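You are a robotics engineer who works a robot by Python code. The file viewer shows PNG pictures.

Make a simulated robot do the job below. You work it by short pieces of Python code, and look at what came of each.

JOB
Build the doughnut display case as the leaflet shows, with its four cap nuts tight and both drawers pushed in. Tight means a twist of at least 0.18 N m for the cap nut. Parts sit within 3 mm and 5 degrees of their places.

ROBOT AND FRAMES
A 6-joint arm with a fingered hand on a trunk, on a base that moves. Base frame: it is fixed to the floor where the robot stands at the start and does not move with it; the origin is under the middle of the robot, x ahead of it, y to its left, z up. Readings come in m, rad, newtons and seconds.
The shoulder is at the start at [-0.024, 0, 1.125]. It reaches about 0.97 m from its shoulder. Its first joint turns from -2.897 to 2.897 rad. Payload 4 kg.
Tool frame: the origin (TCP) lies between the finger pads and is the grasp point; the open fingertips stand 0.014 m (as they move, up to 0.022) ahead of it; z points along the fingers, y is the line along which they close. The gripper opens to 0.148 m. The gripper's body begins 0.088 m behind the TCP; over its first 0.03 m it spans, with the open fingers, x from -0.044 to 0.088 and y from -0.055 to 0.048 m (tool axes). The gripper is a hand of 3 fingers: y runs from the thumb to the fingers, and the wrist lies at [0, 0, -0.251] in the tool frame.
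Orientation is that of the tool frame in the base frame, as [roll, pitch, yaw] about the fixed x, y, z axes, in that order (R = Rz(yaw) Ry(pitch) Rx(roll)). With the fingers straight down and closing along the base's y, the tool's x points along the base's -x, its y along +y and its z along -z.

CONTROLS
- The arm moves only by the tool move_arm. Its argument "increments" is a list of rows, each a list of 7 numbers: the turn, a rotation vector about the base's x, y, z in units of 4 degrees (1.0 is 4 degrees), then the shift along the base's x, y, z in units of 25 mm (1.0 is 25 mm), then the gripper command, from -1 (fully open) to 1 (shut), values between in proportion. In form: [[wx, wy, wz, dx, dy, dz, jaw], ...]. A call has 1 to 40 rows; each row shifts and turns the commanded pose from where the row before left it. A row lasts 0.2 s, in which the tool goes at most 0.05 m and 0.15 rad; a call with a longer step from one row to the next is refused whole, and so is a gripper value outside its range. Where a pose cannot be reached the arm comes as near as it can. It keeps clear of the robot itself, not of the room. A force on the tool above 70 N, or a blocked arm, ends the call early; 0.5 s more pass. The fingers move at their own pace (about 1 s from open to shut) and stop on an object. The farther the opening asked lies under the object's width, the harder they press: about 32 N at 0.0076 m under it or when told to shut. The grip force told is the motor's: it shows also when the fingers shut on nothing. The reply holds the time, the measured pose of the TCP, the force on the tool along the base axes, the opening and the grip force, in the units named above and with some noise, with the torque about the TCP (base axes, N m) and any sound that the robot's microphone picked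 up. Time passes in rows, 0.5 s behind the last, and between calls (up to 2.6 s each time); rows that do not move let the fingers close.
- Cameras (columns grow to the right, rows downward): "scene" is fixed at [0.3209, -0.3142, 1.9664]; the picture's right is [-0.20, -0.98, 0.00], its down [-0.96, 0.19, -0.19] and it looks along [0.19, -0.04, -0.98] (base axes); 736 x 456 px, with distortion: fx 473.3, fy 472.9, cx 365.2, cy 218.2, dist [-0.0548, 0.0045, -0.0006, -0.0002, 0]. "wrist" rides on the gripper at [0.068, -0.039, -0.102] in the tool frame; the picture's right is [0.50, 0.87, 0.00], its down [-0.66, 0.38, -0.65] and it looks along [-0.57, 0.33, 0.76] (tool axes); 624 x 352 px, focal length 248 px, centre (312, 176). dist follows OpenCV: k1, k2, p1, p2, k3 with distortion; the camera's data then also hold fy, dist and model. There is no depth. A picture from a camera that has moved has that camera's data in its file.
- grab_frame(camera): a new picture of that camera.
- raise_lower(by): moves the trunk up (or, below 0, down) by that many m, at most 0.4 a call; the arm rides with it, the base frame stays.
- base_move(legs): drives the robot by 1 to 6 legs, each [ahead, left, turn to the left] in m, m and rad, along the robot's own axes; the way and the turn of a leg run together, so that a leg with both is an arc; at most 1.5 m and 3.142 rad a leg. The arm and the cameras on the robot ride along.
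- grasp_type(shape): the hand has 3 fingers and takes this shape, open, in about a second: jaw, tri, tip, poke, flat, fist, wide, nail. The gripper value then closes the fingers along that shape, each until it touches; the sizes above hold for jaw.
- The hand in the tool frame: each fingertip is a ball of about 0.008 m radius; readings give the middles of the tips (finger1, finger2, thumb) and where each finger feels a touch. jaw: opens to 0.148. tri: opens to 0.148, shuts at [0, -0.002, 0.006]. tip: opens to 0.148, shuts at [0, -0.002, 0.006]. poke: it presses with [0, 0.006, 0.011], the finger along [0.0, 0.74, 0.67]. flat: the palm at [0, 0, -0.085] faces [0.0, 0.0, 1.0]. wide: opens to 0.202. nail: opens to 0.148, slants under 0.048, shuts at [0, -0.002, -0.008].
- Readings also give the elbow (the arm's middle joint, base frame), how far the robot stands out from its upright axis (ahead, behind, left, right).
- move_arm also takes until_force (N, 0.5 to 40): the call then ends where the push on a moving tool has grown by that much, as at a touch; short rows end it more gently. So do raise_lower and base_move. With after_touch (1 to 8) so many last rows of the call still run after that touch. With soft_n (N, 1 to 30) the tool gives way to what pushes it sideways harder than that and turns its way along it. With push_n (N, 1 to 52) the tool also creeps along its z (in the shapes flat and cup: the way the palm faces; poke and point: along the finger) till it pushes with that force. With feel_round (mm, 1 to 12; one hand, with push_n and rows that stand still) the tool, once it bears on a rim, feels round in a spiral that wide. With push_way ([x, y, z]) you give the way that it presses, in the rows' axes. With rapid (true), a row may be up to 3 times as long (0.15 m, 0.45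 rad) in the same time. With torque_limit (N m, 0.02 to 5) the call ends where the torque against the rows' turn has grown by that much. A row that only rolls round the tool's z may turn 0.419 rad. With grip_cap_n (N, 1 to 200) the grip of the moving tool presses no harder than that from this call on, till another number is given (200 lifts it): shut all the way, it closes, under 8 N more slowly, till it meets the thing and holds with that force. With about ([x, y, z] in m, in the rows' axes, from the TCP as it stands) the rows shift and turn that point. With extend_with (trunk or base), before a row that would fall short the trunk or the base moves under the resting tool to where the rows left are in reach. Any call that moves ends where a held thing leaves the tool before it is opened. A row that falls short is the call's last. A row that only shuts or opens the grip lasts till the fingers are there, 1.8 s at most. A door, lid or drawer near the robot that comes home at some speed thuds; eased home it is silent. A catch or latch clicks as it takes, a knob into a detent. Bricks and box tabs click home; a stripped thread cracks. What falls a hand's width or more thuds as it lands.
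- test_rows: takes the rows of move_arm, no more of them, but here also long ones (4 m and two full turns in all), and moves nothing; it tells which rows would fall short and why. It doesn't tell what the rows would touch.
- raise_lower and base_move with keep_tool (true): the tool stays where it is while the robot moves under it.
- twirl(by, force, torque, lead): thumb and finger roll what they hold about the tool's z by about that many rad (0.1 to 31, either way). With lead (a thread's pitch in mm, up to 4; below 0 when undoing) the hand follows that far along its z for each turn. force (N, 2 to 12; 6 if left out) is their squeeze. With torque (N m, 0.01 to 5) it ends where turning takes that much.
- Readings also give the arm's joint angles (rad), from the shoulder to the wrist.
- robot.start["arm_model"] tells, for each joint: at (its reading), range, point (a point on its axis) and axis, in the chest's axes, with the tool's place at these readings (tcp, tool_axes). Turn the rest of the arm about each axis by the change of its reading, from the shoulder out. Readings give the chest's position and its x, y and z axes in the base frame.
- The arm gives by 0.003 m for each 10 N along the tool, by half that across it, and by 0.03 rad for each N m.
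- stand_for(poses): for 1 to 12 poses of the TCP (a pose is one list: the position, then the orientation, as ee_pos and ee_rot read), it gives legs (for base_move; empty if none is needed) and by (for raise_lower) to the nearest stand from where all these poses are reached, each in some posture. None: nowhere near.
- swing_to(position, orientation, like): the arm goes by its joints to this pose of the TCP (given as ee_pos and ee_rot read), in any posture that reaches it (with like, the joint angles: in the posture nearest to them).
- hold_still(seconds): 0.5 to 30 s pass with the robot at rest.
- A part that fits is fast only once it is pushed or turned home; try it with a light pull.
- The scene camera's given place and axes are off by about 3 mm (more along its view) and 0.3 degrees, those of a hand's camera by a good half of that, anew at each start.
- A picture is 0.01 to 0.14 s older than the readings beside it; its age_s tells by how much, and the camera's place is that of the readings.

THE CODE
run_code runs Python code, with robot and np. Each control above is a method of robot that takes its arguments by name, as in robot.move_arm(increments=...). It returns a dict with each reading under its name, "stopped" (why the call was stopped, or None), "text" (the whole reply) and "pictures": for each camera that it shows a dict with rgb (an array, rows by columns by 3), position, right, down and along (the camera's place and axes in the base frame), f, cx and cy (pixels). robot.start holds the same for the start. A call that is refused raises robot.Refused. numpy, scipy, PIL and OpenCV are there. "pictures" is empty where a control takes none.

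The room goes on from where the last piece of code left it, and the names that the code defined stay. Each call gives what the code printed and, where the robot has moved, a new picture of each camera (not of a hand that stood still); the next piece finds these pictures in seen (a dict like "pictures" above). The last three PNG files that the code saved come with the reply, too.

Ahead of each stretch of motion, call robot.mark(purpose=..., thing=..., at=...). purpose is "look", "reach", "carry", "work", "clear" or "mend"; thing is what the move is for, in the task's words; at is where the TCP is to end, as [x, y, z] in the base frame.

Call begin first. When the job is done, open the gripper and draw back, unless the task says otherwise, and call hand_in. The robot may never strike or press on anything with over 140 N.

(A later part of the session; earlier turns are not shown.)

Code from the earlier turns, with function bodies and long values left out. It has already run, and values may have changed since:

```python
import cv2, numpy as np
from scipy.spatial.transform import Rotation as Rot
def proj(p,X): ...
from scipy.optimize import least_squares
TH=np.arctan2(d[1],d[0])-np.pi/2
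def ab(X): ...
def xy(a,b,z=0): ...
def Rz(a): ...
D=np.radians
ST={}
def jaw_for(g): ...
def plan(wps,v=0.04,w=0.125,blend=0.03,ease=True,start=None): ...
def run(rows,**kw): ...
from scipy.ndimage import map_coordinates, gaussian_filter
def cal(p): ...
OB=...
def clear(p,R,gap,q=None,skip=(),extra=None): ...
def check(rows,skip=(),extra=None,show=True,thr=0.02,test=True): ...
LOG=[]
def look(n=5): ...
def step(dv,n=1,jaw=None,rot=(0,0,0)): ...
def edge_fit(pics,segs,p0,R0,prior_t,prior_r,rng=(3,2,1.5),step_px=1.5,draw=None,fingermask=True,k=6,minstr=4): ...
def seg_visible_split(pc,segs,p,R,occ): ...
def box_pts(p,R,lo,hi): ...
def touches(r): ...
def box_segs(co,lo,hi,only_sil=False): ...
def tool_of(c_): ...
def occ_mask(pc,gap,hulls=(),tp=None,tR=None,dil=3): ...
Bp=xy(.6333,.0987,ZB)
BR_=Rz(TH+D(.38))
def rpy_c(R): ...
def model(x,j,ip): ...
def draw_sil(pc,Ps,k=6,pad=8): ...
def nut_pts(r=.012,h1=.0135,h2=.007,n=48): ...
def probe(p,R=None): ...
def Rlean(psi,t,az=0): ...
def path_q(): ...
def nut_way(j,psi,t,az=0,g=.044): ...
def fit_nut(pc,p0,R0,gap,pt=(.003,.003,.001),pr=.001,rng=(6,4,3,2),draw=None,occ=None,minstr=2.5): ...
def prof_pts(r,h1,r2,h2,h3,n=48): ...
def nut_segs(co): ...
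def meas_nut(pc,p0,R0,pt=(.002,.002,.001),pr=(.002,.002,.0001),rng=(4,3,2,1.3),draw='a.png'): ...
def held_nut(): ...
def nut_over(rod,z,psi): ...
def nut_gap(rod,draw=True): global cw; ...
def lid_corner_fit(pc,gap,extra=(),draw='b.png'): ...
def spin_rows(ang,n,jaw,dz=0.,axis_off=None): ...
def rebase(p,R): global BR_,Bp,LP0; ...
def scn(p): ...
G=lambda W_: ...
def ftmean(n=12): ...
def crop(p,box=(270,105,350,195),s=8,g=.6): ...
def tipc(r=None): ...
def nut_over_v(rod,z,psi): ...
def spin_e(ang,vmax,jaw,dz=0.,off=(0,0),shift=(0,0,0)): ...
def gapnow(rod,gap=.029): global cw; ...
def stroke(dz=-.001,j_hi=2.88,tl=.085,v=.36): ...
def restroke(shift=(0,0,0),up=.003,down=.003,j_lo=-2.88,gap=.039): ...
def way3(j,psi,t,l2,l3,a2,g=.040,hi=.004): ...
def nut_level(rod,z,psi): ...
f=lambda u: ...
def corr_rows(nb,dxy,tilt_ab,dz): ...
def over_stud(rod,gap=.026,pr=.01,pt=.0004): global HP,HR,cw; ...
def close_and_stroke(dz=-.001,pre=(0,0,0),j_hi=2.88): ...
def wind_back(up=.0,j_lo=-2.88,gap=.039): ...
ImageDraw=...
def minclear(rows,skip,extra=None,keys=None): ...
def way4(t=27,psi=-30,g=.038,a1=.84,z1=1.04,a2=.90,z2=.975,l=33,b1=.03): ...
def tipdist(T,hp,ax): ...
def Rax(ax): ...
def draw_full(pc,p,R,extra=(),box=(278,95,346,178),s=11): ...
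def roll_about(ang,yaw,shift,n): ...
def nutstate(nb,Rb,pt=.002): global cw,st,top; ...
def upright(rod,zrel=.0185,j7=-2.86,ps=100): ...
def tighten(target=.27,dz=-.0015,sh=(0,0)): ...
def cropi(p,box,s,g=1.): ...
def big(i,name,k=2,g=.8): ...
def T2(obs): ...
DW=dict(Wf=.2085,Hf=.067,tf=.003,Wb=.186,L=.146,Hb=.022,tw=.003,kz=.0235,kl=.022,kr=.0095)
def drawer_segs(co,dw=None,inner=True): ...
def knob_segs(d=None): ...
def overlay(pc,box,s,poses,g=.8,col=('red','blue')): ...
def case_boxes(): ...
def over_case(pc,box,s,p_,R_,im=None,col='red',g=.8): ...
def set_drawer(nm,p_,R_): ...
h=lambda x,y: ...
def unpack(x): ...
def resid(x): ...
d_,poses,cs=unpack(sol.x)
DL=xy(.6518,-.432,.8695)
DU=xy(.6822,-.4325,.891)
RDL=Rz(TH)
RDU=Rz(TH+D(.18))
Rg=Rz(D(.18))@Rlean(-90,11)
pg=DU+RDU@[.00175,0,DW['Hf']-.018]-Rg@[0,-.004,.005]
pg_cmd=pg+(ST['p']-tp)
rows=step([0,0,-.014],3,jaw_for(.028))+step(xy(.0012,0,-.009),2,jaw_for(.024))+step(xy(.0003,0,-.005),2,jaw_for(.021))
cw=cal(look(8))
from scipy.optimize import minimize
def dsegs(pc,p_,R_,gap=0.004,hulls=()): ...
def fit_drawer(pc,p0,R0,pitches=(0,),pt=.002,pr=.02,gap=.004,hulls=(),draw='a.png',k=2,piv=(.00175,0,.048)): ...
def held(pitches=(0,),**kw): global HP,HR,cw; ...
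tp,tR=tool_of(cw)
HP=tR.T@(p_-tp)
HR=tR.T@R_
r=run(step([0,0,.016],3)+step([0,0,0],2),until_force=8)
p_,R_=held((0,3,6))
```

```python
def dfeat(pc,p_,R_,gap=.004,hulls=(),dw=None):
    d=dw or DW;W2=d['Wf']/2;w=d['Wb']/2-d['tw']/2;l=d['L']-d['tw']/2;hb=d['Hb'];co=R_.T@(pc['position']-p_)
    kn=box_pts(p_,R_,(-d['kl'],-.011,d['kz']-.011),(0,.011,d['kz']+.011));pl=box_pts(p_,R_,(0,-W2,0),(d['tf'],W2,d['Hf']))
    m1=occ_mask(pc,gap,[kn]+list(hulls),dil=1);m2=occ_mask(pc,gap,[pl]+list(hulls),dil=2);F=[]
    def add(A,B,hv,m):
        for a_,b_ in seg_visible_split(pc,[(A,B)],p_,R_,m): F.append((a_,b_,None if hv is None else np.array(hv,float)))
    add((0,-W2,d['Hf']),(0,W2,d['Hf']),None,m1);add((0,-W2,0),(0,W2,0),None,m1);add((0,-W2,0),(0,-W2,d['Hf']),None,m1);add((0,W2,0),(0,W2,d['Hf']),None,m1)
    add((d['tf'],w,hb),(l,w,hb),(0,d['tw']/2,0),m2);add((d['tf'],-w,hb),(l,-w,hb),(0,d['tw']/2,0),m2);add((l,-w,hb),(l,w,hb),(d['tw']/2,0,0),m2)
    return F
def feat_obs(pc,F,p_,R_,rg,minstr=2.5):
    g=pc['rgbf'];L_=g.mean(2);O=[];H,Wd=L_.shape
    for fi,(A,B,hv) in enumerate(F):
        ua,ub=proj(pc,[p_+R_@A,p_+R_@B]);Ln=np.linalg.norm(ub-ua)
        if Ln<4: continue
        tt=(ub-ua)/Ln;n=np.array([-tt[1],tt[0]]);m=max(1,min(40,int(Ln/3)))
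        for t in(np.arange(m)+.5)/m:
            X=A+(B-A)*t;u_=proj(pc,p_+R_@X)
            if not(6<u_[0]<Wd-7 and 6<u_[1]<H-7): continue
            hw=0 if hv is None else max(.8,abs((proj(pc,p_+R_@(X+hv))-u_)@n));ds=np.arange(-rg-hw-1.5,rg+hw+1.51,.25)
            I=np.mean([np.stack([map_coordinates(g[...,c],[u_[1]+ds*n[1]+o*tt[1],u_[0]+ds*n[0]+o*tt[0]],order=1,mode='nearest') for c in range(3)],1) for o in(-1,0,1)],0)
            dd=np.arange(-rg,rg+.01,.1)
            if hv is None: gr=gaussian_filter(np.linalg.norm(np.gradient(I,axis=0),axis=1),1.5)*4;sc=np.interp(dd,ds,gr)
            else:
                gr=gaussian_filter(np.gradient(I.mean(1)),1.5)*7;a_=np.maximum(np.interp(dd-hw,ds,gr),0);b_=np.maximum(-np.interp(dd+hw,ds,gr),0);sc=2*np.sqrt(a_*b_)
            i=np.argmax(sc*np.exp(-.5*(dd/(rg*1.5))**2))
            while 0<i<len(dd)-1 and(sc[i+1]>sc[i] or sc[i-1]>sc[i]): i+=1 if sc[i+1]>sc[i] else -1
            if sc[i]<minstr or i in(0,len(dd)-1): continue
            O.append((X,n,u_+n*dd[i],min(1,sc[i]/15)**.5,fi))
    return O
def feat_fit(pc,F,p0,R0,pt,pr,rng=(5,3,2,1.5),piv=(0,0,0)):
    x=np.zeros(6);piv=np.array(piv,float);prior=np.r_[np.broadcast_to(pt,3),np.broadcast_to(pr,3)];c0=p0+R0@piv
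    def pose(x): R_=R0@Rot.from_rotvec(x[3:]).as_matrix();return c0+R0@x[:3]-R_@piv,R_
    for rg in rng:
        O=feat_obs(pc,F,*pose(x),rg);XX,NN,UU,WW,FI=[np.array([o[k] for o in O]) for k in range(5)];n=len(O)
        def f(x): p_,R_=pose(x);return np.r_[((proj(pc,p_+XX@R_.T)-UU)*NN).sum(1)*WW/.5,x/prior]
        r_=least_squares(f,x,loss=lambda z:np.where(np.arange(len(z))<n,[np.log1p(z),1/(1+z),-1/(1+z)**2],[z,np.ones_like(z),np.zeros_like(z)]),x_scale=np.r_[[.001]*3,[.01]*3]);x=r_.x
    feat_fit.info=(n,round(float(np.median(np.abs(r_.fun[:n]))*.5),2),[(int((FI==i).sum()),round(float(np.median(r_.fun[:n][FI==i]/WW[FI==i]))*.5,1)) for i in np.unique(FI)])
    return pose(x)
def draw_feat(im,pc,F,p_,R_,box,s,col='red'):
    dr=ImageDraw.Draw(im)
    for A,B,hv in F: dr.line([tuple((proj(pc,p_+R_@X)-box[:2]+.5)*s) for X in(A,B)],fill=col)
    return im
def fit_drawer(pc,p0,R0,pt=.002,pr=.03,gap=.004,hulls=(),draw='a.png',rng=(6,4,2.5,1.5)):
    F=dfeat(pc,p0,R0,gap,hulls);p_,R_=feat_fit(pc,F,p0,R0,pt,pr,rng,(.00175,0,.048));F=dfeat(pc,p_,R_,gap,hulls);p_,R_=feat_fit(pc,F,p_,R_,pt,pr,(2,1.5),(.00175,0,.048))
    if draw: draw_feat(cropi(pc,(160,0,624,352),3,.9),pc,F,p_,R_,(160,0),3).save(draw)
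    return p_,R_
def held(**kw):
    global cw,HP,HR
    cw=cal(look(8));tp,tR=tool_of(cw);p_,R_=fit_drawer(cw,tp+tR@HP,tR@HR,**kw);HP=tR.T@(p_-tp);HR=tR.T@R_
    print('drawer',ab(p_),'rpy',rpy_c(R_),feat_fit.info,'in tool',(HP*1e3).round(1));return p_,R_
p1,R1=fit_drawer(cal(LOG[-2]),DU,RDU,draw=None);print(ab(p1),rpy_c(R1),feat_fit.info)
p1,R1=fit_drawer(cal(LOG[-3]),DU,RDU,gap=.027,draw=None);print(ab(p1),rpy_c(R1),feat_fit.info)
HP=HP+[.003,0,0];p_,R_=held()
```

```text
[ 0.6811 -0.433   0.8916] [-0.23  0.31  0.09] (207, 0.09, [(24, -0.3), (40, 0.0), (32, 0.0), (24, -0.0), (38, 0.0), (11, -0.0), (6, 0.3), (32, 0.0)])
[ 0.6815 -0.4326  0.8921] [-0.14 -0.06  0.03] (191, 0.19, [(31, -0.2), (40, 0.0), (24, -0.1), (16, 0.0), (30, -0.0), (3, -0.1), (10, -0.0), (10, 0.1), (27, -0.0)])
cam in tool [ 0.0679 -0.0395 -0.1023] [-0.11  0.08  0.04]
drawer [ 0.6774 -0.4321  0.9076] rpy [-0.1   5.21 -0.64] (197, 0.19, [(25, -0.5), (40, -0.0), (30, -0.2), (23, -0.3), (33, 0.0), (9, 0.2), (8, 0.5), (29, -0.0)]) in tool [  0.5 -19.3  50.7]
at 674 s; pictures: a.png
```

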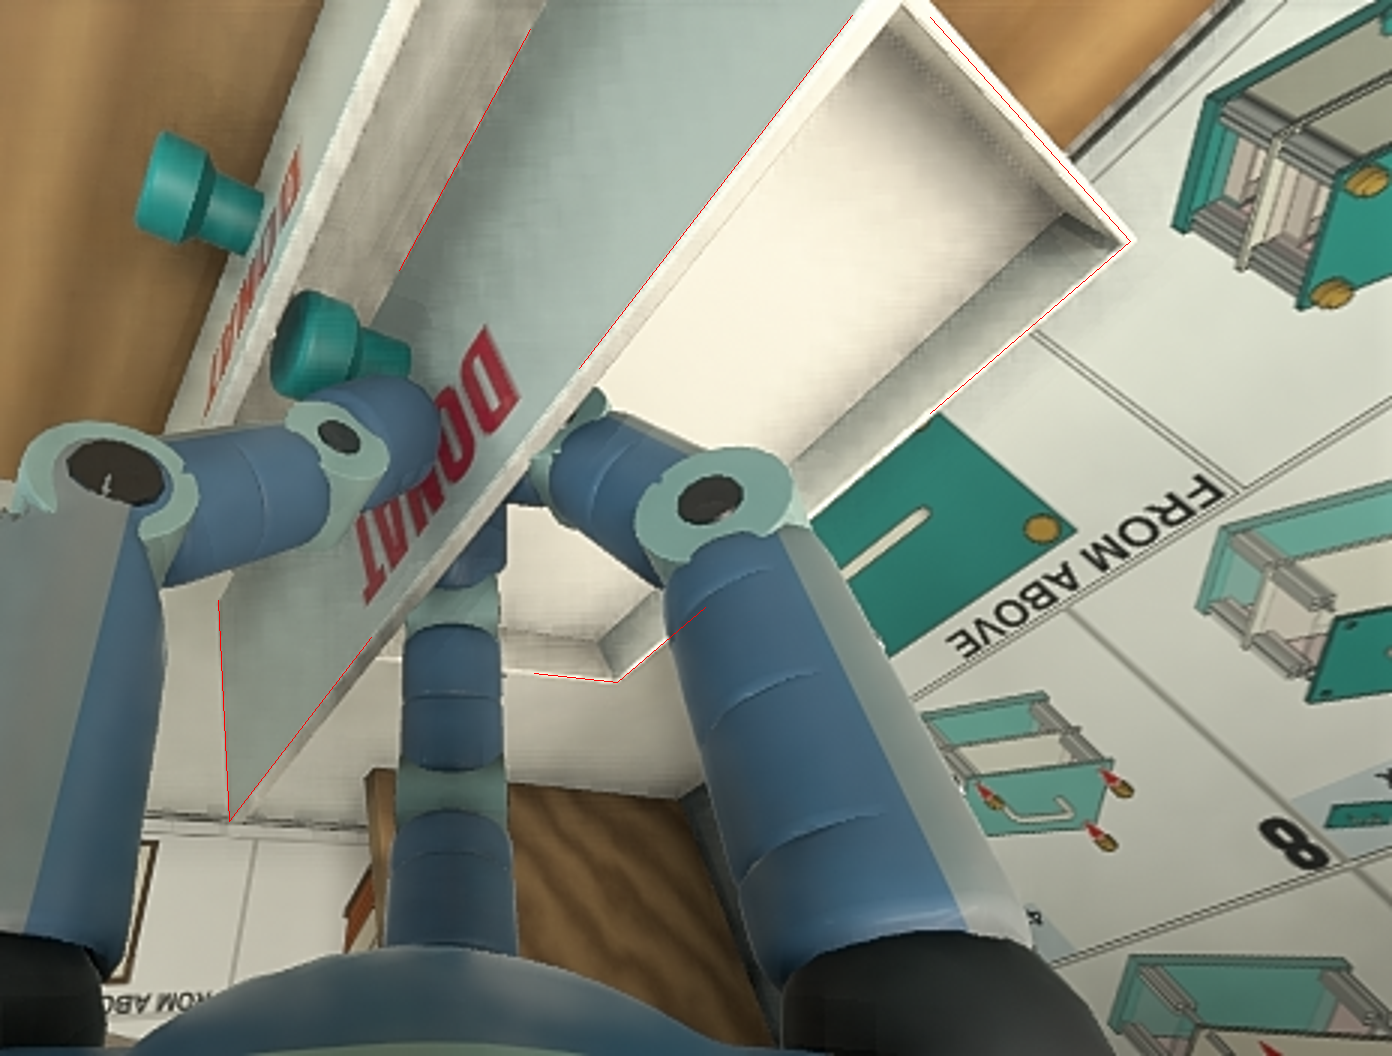

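```python
for k in('dUf','dUb','dUk'): OB.pop(k,None)
def held_drawer():
    d=DW;P=[]
    for z in(0,d['Hb']):
        for x in np.linspace(d['tf'],d['L'],6):
            for y in(-1,1): P.append([x,y*(d['Wb']/2-.001),z])
        for y in np.linspace(-1,1,7): P.append([d['L'],y*(d['Wb']/2-.001),z])
    for y in np.linspace(-1,1,7):
        for z in(0,d['Hf']): P.append([0,y*d['Wf']/2,z])
    P+=[[-d['kl'],0,d['kz']-.009],[-d['kl'],0,d['kz']+.009]]
    return np.c_[np.array(P)@HR.T+HP,np.full(len(P),.001)]
def dpose(xb,yb,z,yaw=0,pitch=0,cp=None,cR=None):
    """drawer pose from its back edge's middle, in the case frame (origin: middle of base top)"""
    cp=Bp if cp is None else cp;cR=BR_ if cR is None else cR
    R_=cR@Rz(D(yaw))@Rot.from_euler('y',D(pitch)).as_matrix();return cp+cR@[xb,yb,z]-R_@[DW['L'],0,0],R_
def tl(p_,R_): Rt=R_@HR.T;return p_-Rt@HP,Rt
Rl=lambda yaw,pitch=0:Rz(TH+D(yaw))@Rot.from_euler('y',D(pitch)).as_matrix()
wps=[tl(xy(.684,-.432,.925),Rl(-.3,1.5)),tl(xy(.684,-.43,.962),Rl(-.3)),tl(xy(.52,-.27,.965),Rl(-1)),tl(xy(.375,-.12,.945),Rl(-2)),tl(*dpose(-.112,-.04,.025,-3)),tl(*dpose(-.104,-.002,.010,-3))]
rows=plan(wps,v=.03,w=.06,blend=.05);check(rows,extra=held_drawer(),thr=.035);Q=path_q();print(ab(wps[-1][0]))
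```

```text
rows 27 ik 0.0 q [-0.56  0.18  0.    2.41 -0.86  0.31  1.44] step 0.3 | every row is in reach | near: {'counter': (21, 'held', 26), 'rodFL': (25, 'held', 26), 'rodFR': (27, 'held', 18), 'base': (12, 'held', 26), 'setFR': (18, 'held', 17), 'setFL': (15, 'held', 26), 'shelf': (12, 'held', 17), 'dLf': (2, 'held', 0), 'dLb': (9, 'held', 0), 'dLk': (22, 'held', 0)}
min j6 0.25 min j4 0.71 j5 -0.86 0.35 j7 -0.73 1.44
[0.3911 0.109  0.936 ]
at 674 s; pictures: scene, wrist
```

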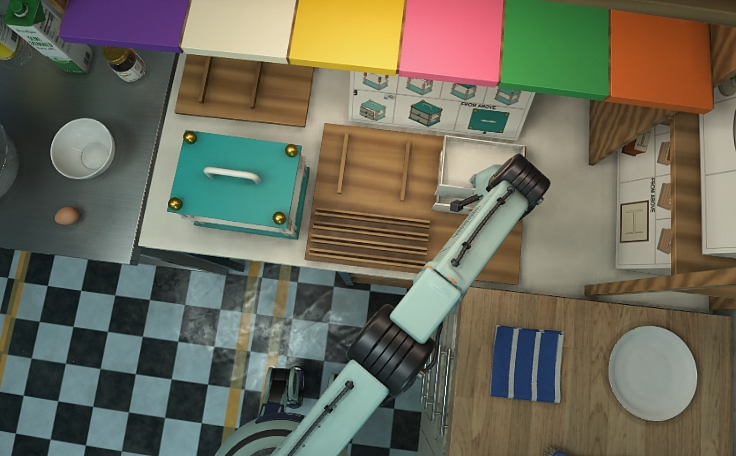

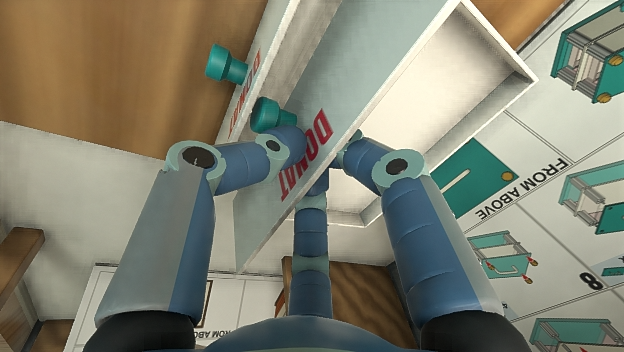

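```python
wps=[tl(xy(.684,-.432,.925),Rl(-.3,2)),tl(xy(.684,-.43,.966),Rl(-.3,1.5)),tl(xy(.50,-.28,.972),Rl(-1,3)),tl(xy(.362,-.15,.955),Rl(-2,4)),tl(*dpose(-.118,-.05,.025,-3,2.5)),tl(*dpose(-.104,-.002,.010,-3))]
rows=plan(wps,v=.027,w=.06,blend=.05)
def cfeat(pc,p_,R_,hulls=(),gap=.004):
    F=[];co=R_.T@(pc['position']-p_);Bx=case_boxes()
    for i,(lo,hi) in enumerate(Bx):
        S=box_segs(co,lo,hi)
        if i<3: S=[s_ for s_ in S if min(s_[0][0],s_[1][0])<-.08 and (abs(s_[0][0]-s_[1][0])<.01 or i==2)]
        else: S=[s_ for s_ in S if abs(s_[0][2]-s_[1][2])>.01 and s_[0][0]<-.08]
        hl=[box_pts(p_,R_,*b_) for j,b_ in enumerate(Bx[:3]) if j!=i and b_[0][2]>=hi[2]-1e-4 and co[2]>b_[0][2]]
        for A,B in seg_visible_split(pc,S,p_,R_,occ_mask(pc,gap,list(hulls)+hl,dil=2)): F.append((A,B,None))
    return F
def both(**kw):
    global Cp,CR
    p_,R_=held(draw=None,**kw);d=DW
    hl=[box_pts(p_,R_,(0,-d['Wf']/2,0),(d['tf'],d['Wf']/2,d['Hf'])),box_pts(p_,R_,(0,-d['Wb']/2,0),(d['L'],d['Wb']/2,d['Hb']))]
    F=cfeat(cw,Bp,BR_,hl);Cp,CR=feat_fit(cw,F,Bp,BR_,(.002,.002,.0012),(.002,.002,.004),(5,3,2,1.5));print('case',ab(Cp),rpy_c(CR),feat_fit.info)
    rel=lambda X:(CR.T@(p_+R_@np.array(X)-Cp)*1e3).round(1)
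    print('back corners in case: left',rel((d['L'],d['Wb']/2,0)),'right',rel((d['L'],-d['Wb']/2,0)),'front mid',rel((0,0,0)),'rpy',np.degrees(Rot.from_matrix(CR.T@R_).as_euler('xyz')).round(2))
    im=cropi(cw,(160,0,624,352),3,.9);draw_feat(im,cw,dfeat(cw,p_,R_,hulls=kw.get('hulls',())),p_,R_,(160,0),3);draw_feat(im,cw,F,Cp,CR,(160,0),3,'blue').save('a.png');return p_,R_
if check(rows,extra=held_drawer(),thr=.025):
    r=run(rows);tipc();print(ST['q']);p_,R_=both()
```

```text
rows 30 ik 0.0 q [-0.56  0.18  0.    2.41 -0.86  0.31  1.44] step 0.22 | every row is in reach | near: {'counter': (21, 'held', 29), 'base': (12, 'held', 29), 'setFR': (24, 'held', 29), 'setFL': (15, 'held', 29), 'dLf': (2, 'held', 0), 'dLb': (10, 'held', 0), 'dLk': (23, 'held', 0)}
t 680.6 stop None | ab [0.391  0.1103 0.9378] F [0.2, 0.0, -2.4] T [0.04, 0.08, -0.01] gap 0.0055 grip 32.0
tips centre [-1.4 -2.6] radius 7.2 z [4.9 4.7 4.2] touch [[0.0214, 0.0051, -0.0128], [-0.0209, 0.0046, -0.0126], [0.0003, -0.0053, 0.0051]]
[-0.569  0.178  0.     2.407 -0.862  0.319  1.445]
cam in tool [ 0.0669 -0.04   -0.1009] [-0.24 -0.07 -0.06]
drawer [0.3852 0.1086 0.8835] rpy [-0.07  1.63 -4.04] (193, 0.19, [(24, -0.2), (40, -0.0), (30, -0.2), (24, -0.2), (31, -0.0), (8, 0.3), (7, 0.7), (29, -0.0)]) in tool [  0.4 -20.3  49.8]
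case [0.6367 0.097  0.8719] [ 0.26  0.06 -2.  ] (209, 0.34, [(2, 0.5), (15, -0.2), (4, -0.3), (2, -0.1), (32, -0.9), (40, 0.2), (1, 0.5), (19, -0.0), (16, 0.5), (13, -0.3), (9, -0.5), (24, -0.3), (24, 0.7), (7, 0.0), (1, -0.5)])
back corners in case: left [-103.5   92.6    6.9] right [-110.2  -97.2    8. ] front mid [-251.7    2.9   11.4] rpy [-0.33  1.56 -2.05]
at 681 s; pictures: scene, wrist, a.png
```

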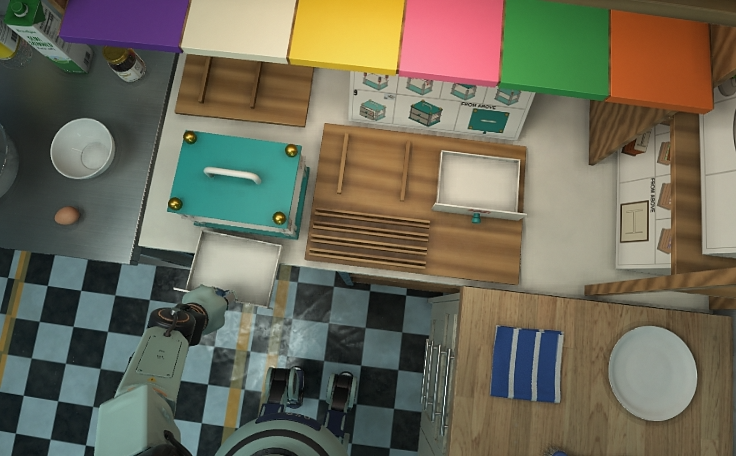

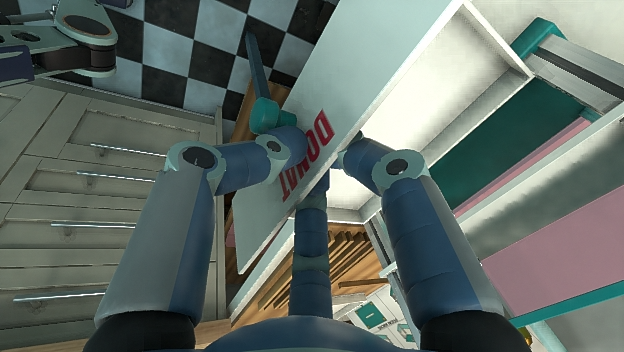

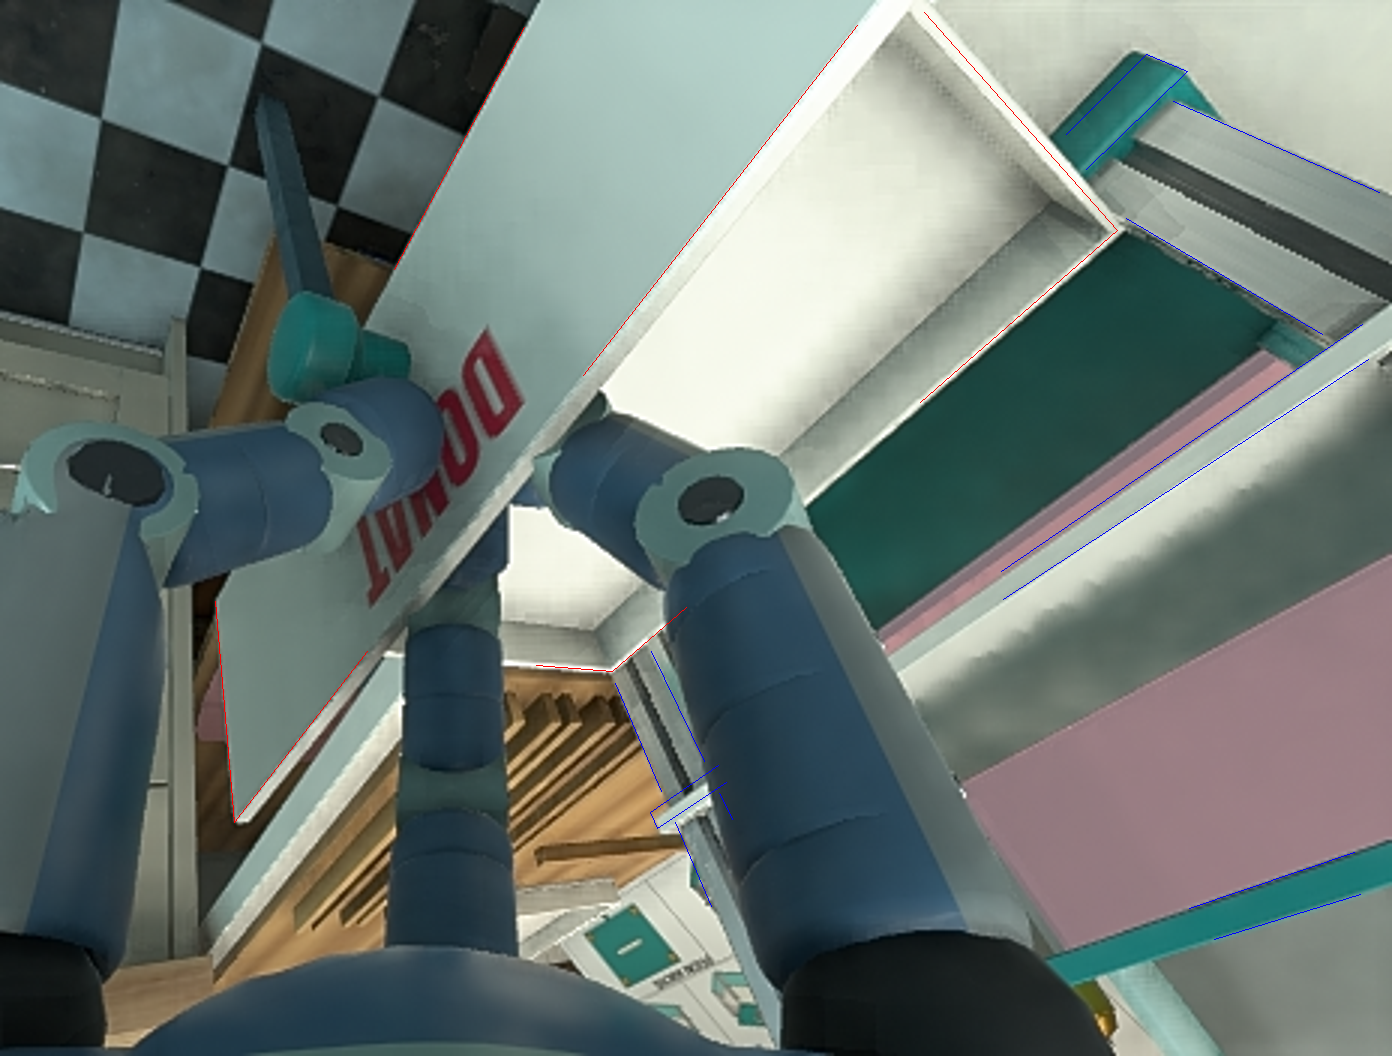

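```python
def post_feat(pc,p_,R_,tier,hulls):
    z0,z1=((.002,.069),(.079,.146))[tier];F=[];Bx=case_boxes();hl=list(hulls)+[box_pts(p_,R_,*Bx[1+tier])]
    S=[(np.array([-.084,y,z0]),np.array([-.084,y,z1])) for y in(.096,.120,-.096,-.120)]
    for A,B in seg_visible_split(pc,S,p_,R_,occ_mask(pc,-.004,hl,dil=1)): F.append((A,B,None))
    S=[(np.array([-.089,-.125,z]),np.array([-.089,.125,z])) for z in(.1482,.1542)]+[(np.array([-.089,-.125,z]),np.array([-.089,.125,z])) for z in(-.012,)]+[(np.array([-.089,.125,-.012]),np.array([-.089,.125,0]))]
    for A,B in seg_visible_split(pc,S,p_,R_,occ_mask(pc,.004,hulls,dil=1)): F.append((A,B,None))
    return F
def relcase(p_,R_,tier,box=(470,0,624,130),s=8):
    global Cp,CR
    d=DW;hl=[box_pts(p_,R_,(0,-d['Wf']/2,0),(d['tf'],d['Wf']/2,d['Hf'])),box_pts(p_,R_,(0,-d['Wb']/2,0),(d['L'],d['Wb']/2,d['Hb']))]
    F=post_feat(cw,Bp,BR_,tier,hl);Cp,CR=feat_fit(cw,F,Bp,BR_,(.002,.002,.001),(.002,.002,.002),(5,3,2,1.5));print('case',ab(Cp),rpy_c(CR),feat_fit.info)
    rel=lambda X:(CR.T@(p_+R_@np.array(X)-Cp)*1e3).round(1)
    print('back corners in case: left',rel((d['L'],d['Wb']/2,0)),'right',rel((d['L'],-d['Wb']/2,0)),'front mid',rel((0,0,0)),'rpy',np.degrees(Rot.from_matrix(CR.T@R_).as_euler('xyz')).round(2))
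    for nm,bx,s_ in(('a.png',box,s),('b.png',(330,190,430,300),9)):
        im=cropi(cw,bx,s_,1.1);draw_feat(im,cw,dfeat(cw,p_,R_),p_,R_,bx[:2],s_);draw_feat(im,cw,F,Cp,CR,bx[:2],s_,'blue').save(nm)
relcase(p_,R_,0)
```

```text
case [0.6346 0.0978 0.8719] [-0.12  0.07 -1.03] (124, 0.19, [(25, -0.0), (24, -0.0), (11, 0.0), (13, 0.0), (19, -0.3), (16, 0.3), (12, 0.2), (4, -0.5)])
back corners in case: left [-99.7  93.6   7.5] right [-109.7  -96.1    7.3] front mid [-249.5    6.3   11.3] rpy [ 0.05  1.56 -3.01]
at 681 s; pictures: a.png, b.png
```

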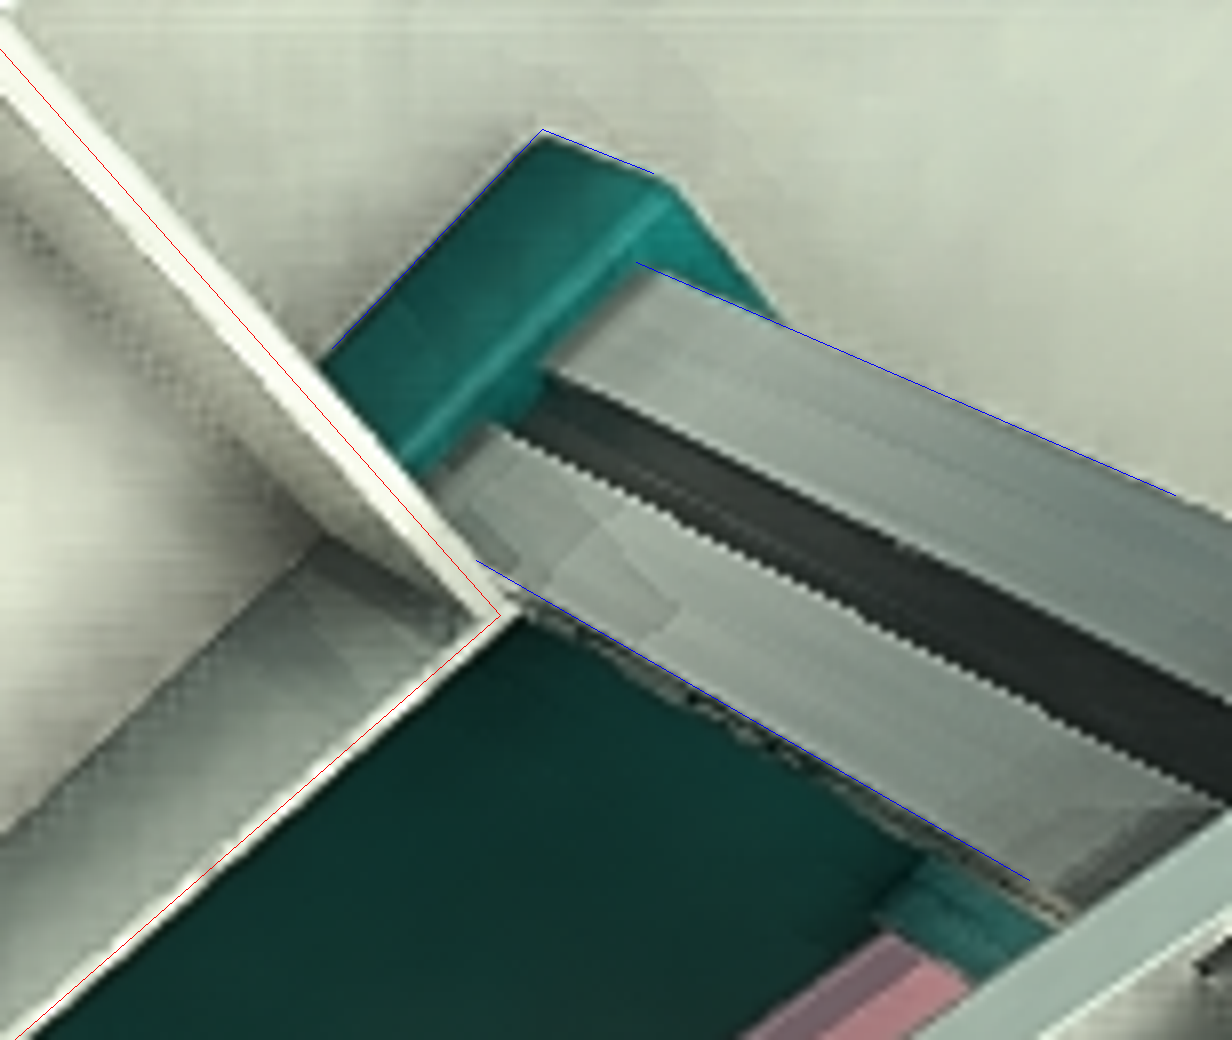

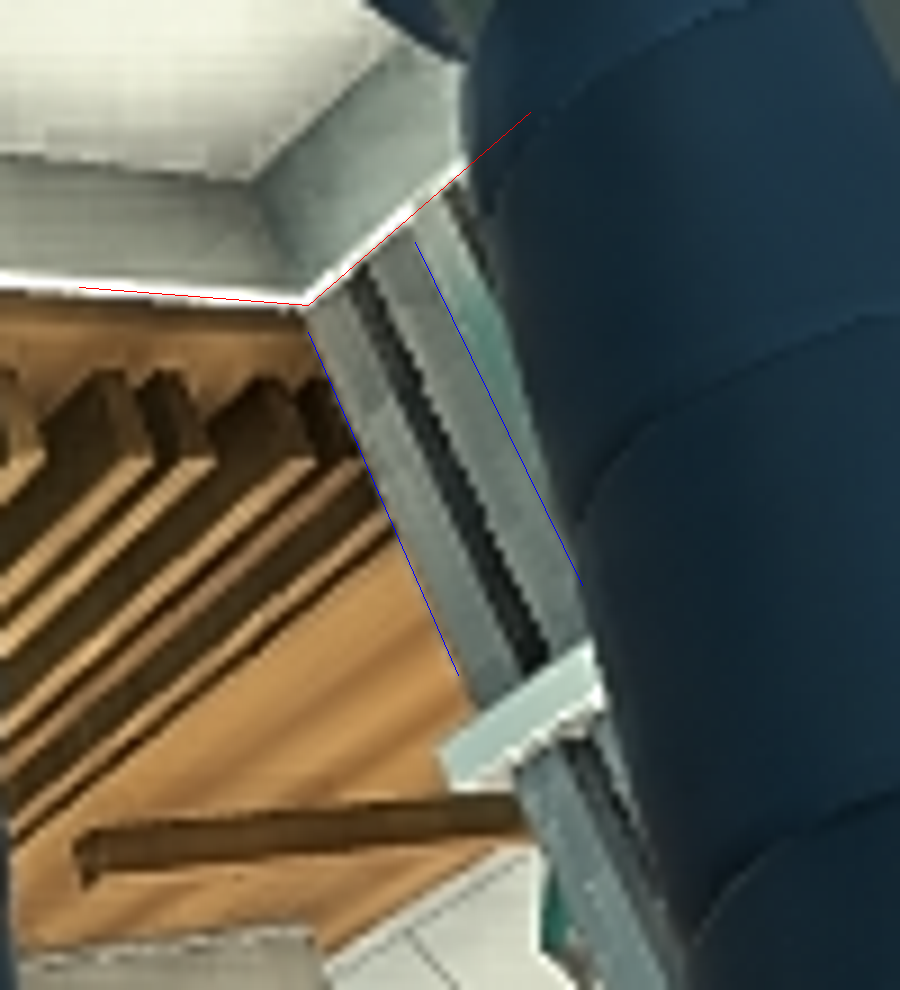

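```python
def sv(pt_,Rt_):   # tool pose that takes the measured drawer to (pt_,Rt_)
    tp,tR=tool_of(cw);dR=Rt_@R_.T;return ST['p']+(pt_+dR@(tp-p_)-tp),dR@ST['R']
CR0=Rz(np.arctan2(CR[1,0],CR[0,0])+D(-.1))
def ins_way(z0):
    return [sv(*dpose(*a_,Cp,CR0)) for a_ in[(-.086,-.0016,z0+.007,-3,1.3),(-.081,.0008,z0+.007,-3,1.3),(-.072,.0005,z0+.007,-2.2,1.3),(-.050,.0002,z0+.006,-.8,1),(-.030,0,z0+.005,0,1),(.022,0,z0+.002,0,.6)]]
wps=ins_way(0);rows=plan(wps,v=.005,w=.02,blend=.002,ease=False)
skipI=('base','shelf','counter','setFL','setFR','rodFL','rodFR','wallL','wallR')
check(rows,skip=('counter',),thr=.03);Q=path_q();print({k:(round(v_[0]*1e3),v_[1]) for k,v_ in clear(*wps[-1],.028).items() if v_[0]<.03})
```

```text
rows 26 ik 0.0 q [-0.38  0.36  0.    2.08 -0.53  0.33  0.88] step 0.03 | every row is in reach | near: {'shelf': (11, 'f2', 25), 'lid': (12, 'body', 25)}
min j6 0.3 min j4 2.08 j5 -0.85 -0.53 j7 0.88 1.42
{'shelf': (7, 'f2'), 'lid': (12, 'body')}
at 681 s; pictures: scene, wrist
```

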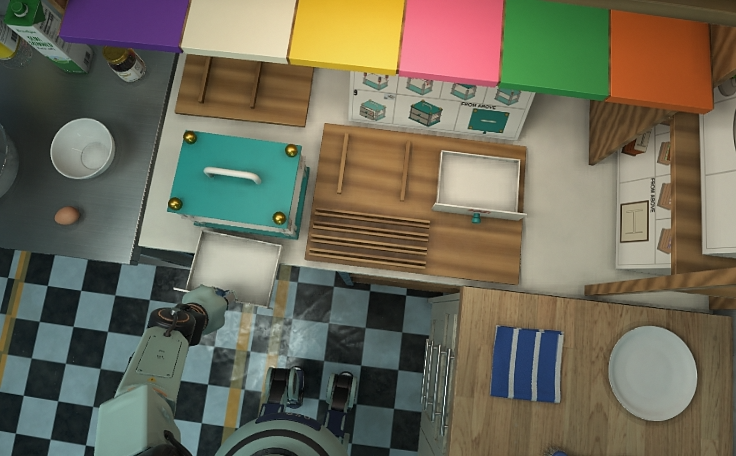

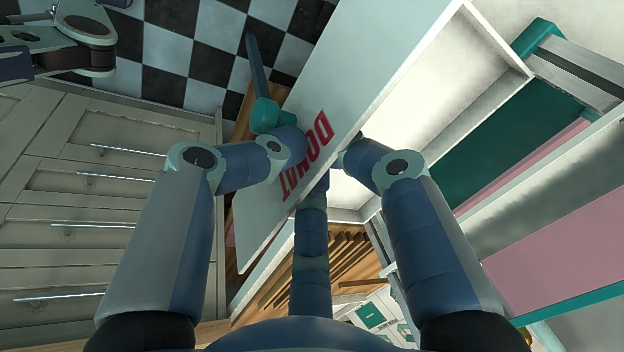

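```python
r=run(rows,until_force=4);tipc();print(touches(r)[2:])
def shelf_hulls(tier): return [box_pts(Bp,BR_,*b_) for b_ in case_boxes()[1+tier:3]]+[box_pts(Bp,BR_,*b_) for b_ in case_boxes()[3:]]
p_,R_=held(hulls=shelf_hulls(0),draw='c.png',pr=.015,rng=(4,2.5,1.5));relcase(p_,R_,0,box=(380,0,624,200),s=5)
```

```text
t 686.3 stop None | ab [0.5174 0.1016 0.9294] F [0.0, -0.1, -2.3] T [0.02, 0.13, 0.01] gap 0.0046 grip 31.9
tips centre [-0.1 -2.5] radius 5.3 z [3.9 4.5 1.8] touch [[0.0194, 0.0054, -0.012], [-0.0189, 0.0047, -0.0121], [0.0004, -0.0057, 0.0088]]
[]
cam in tool [ 0.0691 -0.04   -0.1003] [-0.22 -0.08 -0.04]
drawer [0.5148 0.1008 0.8728] rpy [-0.43 -0.25 -1.01] (120, 0.02, [(14, 0.0), (40, -0.0), (32, 0.0), (23, -0.0), (11, -0.1)]) in tool [ -0.7 -19.2  51.9]
case [0.6348 0.0998 0.8709] [-0.02 -0.01 -1.23] (33, 0.03, [(6, -0.0), (6, -0.0), (8, 0.1), (13, 0.0)])
back corners in case: left [24.7 94.   1.9] right [ 25.4 -95.9   3.2] front mid [-120.    -1.5    2. ] rpy [-0.41 -0.23  0.22]
at 686 s; pictures: scene, wrist, c.png, a.png, b.png
```

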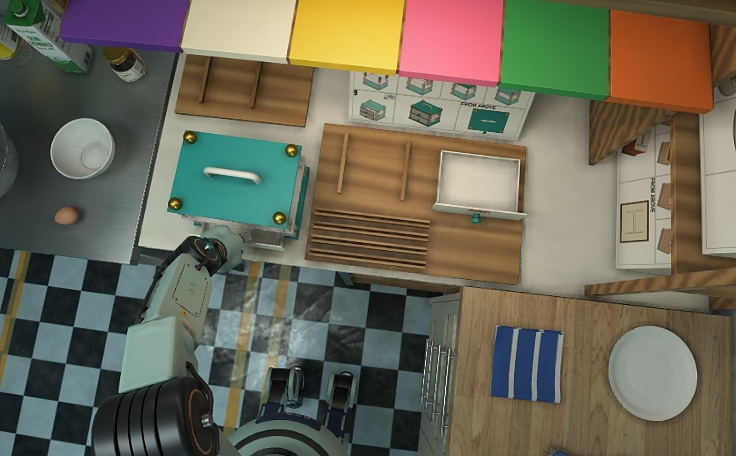

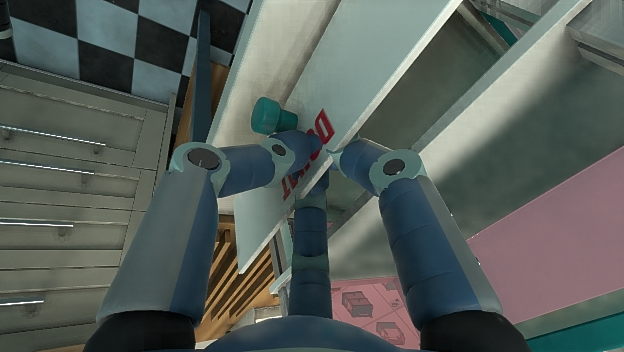

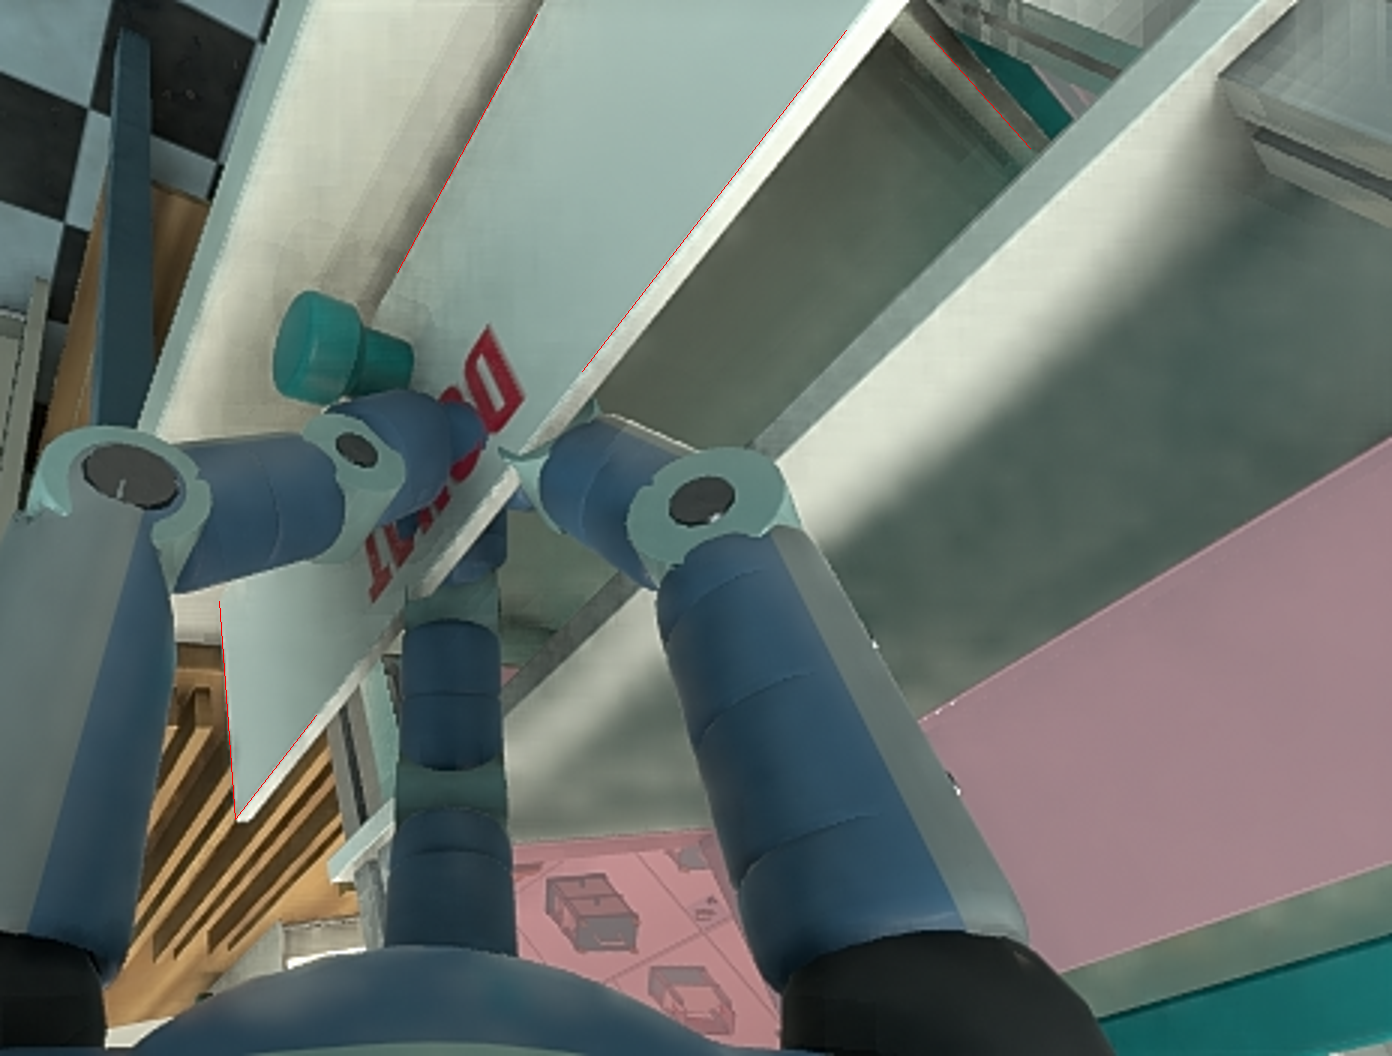

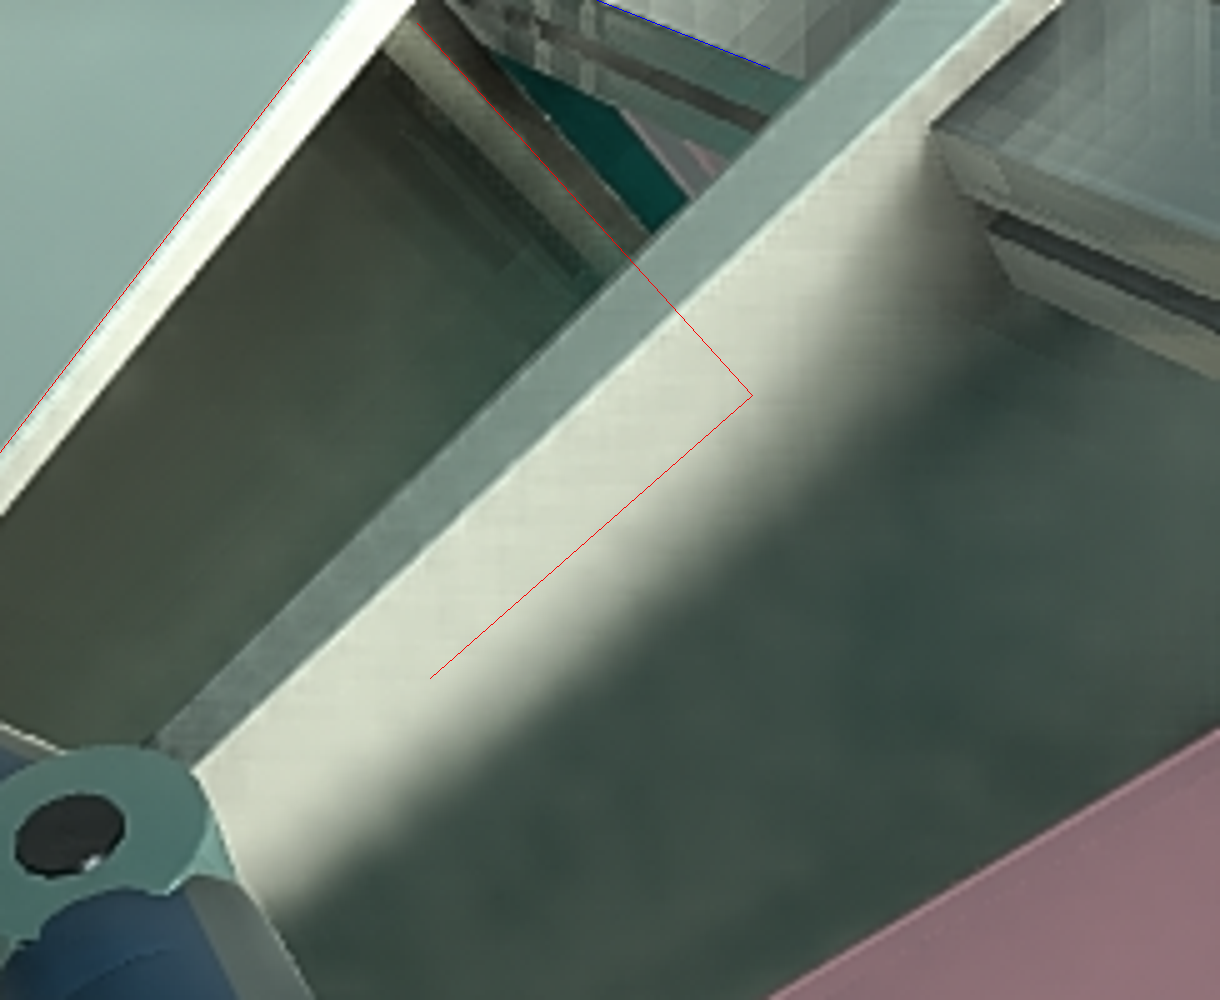

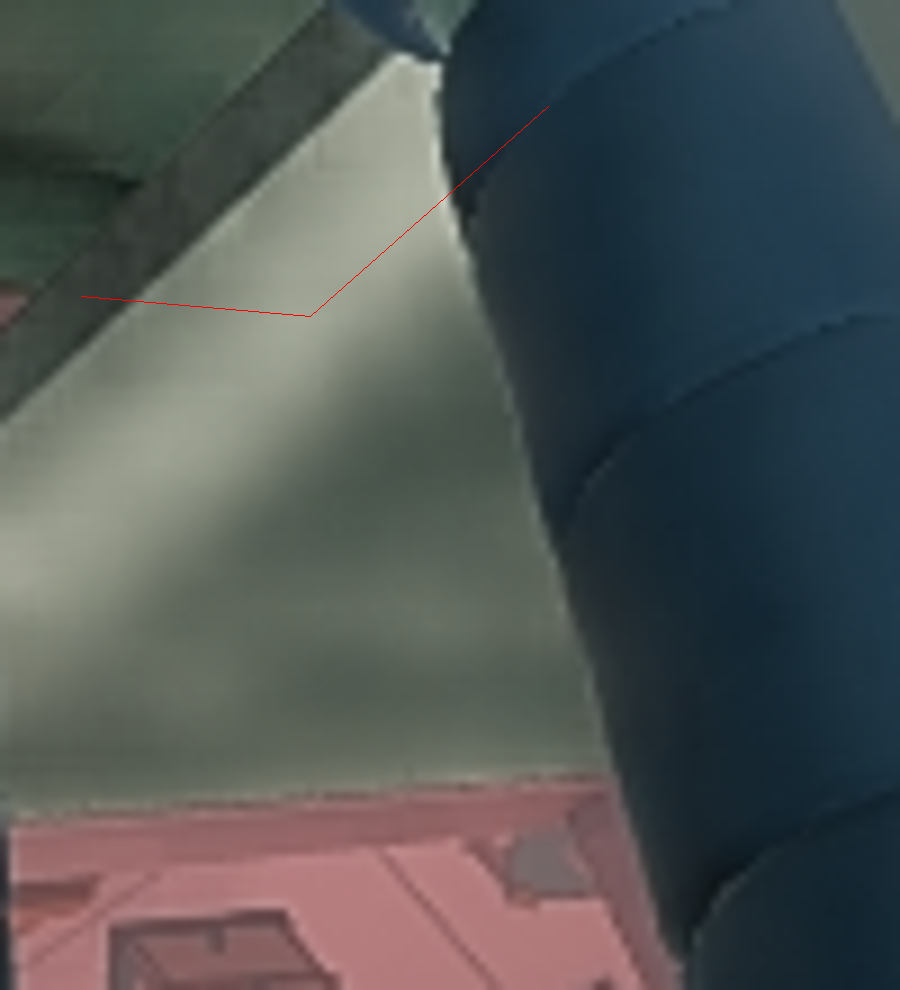

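```python
r=run(step([0,0,-.003],3)+step([0,0,0],2),until_force=4);print(r.get('mean force'))
robot.mark(purpose='clear',thing='drawer',at=[float(v_) for v_ in ST['p']+xy(-.003,0,.03)])
r=run(step([0,0,0],1,jaw_for(.008))+step([0,0,0],1,jaw_for(.016))+step(xy(-.001,0,0),1,jaw_for(.026)));tipc();print(touches(r))
cw=cal(look(6));p_,R_=fit_drawer(cw,p_-[0,0,.002],R_,gap=.026,hulls=shelf_hulls(0),draw='a.png',pr=.015,rng=(5,3,2,1.5));print(ab(p_),rpy_c(R_),feat_fit.info,(BR_.T@(p_-Bp)*1e3).round(1))
```

```text
t 687.7 stop stopped in row 4: the force on the tool changed by as much as was asked; the commanded pose now lies on the row's line, as far along as the tool got | ab [0.5167 0.1019 0.9271] F [-0.3, -0.3, -1.7] T [0.04, 0.07, 0.02] gap 0.0046 grip 31.6
None
t 689.2 stop None | ab [0.5154 0.1016 0.9266] F [0.3, -0.3, 1.1] T [0.01, 0.0, 0.0] gap 0.0258 grip 0.0
tips centre [0.6 0. ] radius 20.6 z [5.9 5.8 4.7] touch [None, None, [-0.0004, -0.0208, 0.0143]]
['fingertips: [[0.0183, 0.0107, 0.0059], [-0.0177, 0.0095, 0.0058], [-0.0005, -0.0206, 0.0047]]', 'touch: [-, -, [-0.0004, -0.0208, 0.0143]]']
cam in tool [ 0.0682 -0.0389 -0.1027] [-0.25 -0.08  0.06]
[0.5139 0.0978 0.8738] [-1.74 -0.58 -0.8 ] (130, 0.22, [(13, -0.4), (40, 0.1), (2, 0.7), (32, 0.0), (23, -0.0), (20, -0.0)]) [-121.4   -3.6    1.8]
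at 689 s; pictures: scene, wrist, a.png
```

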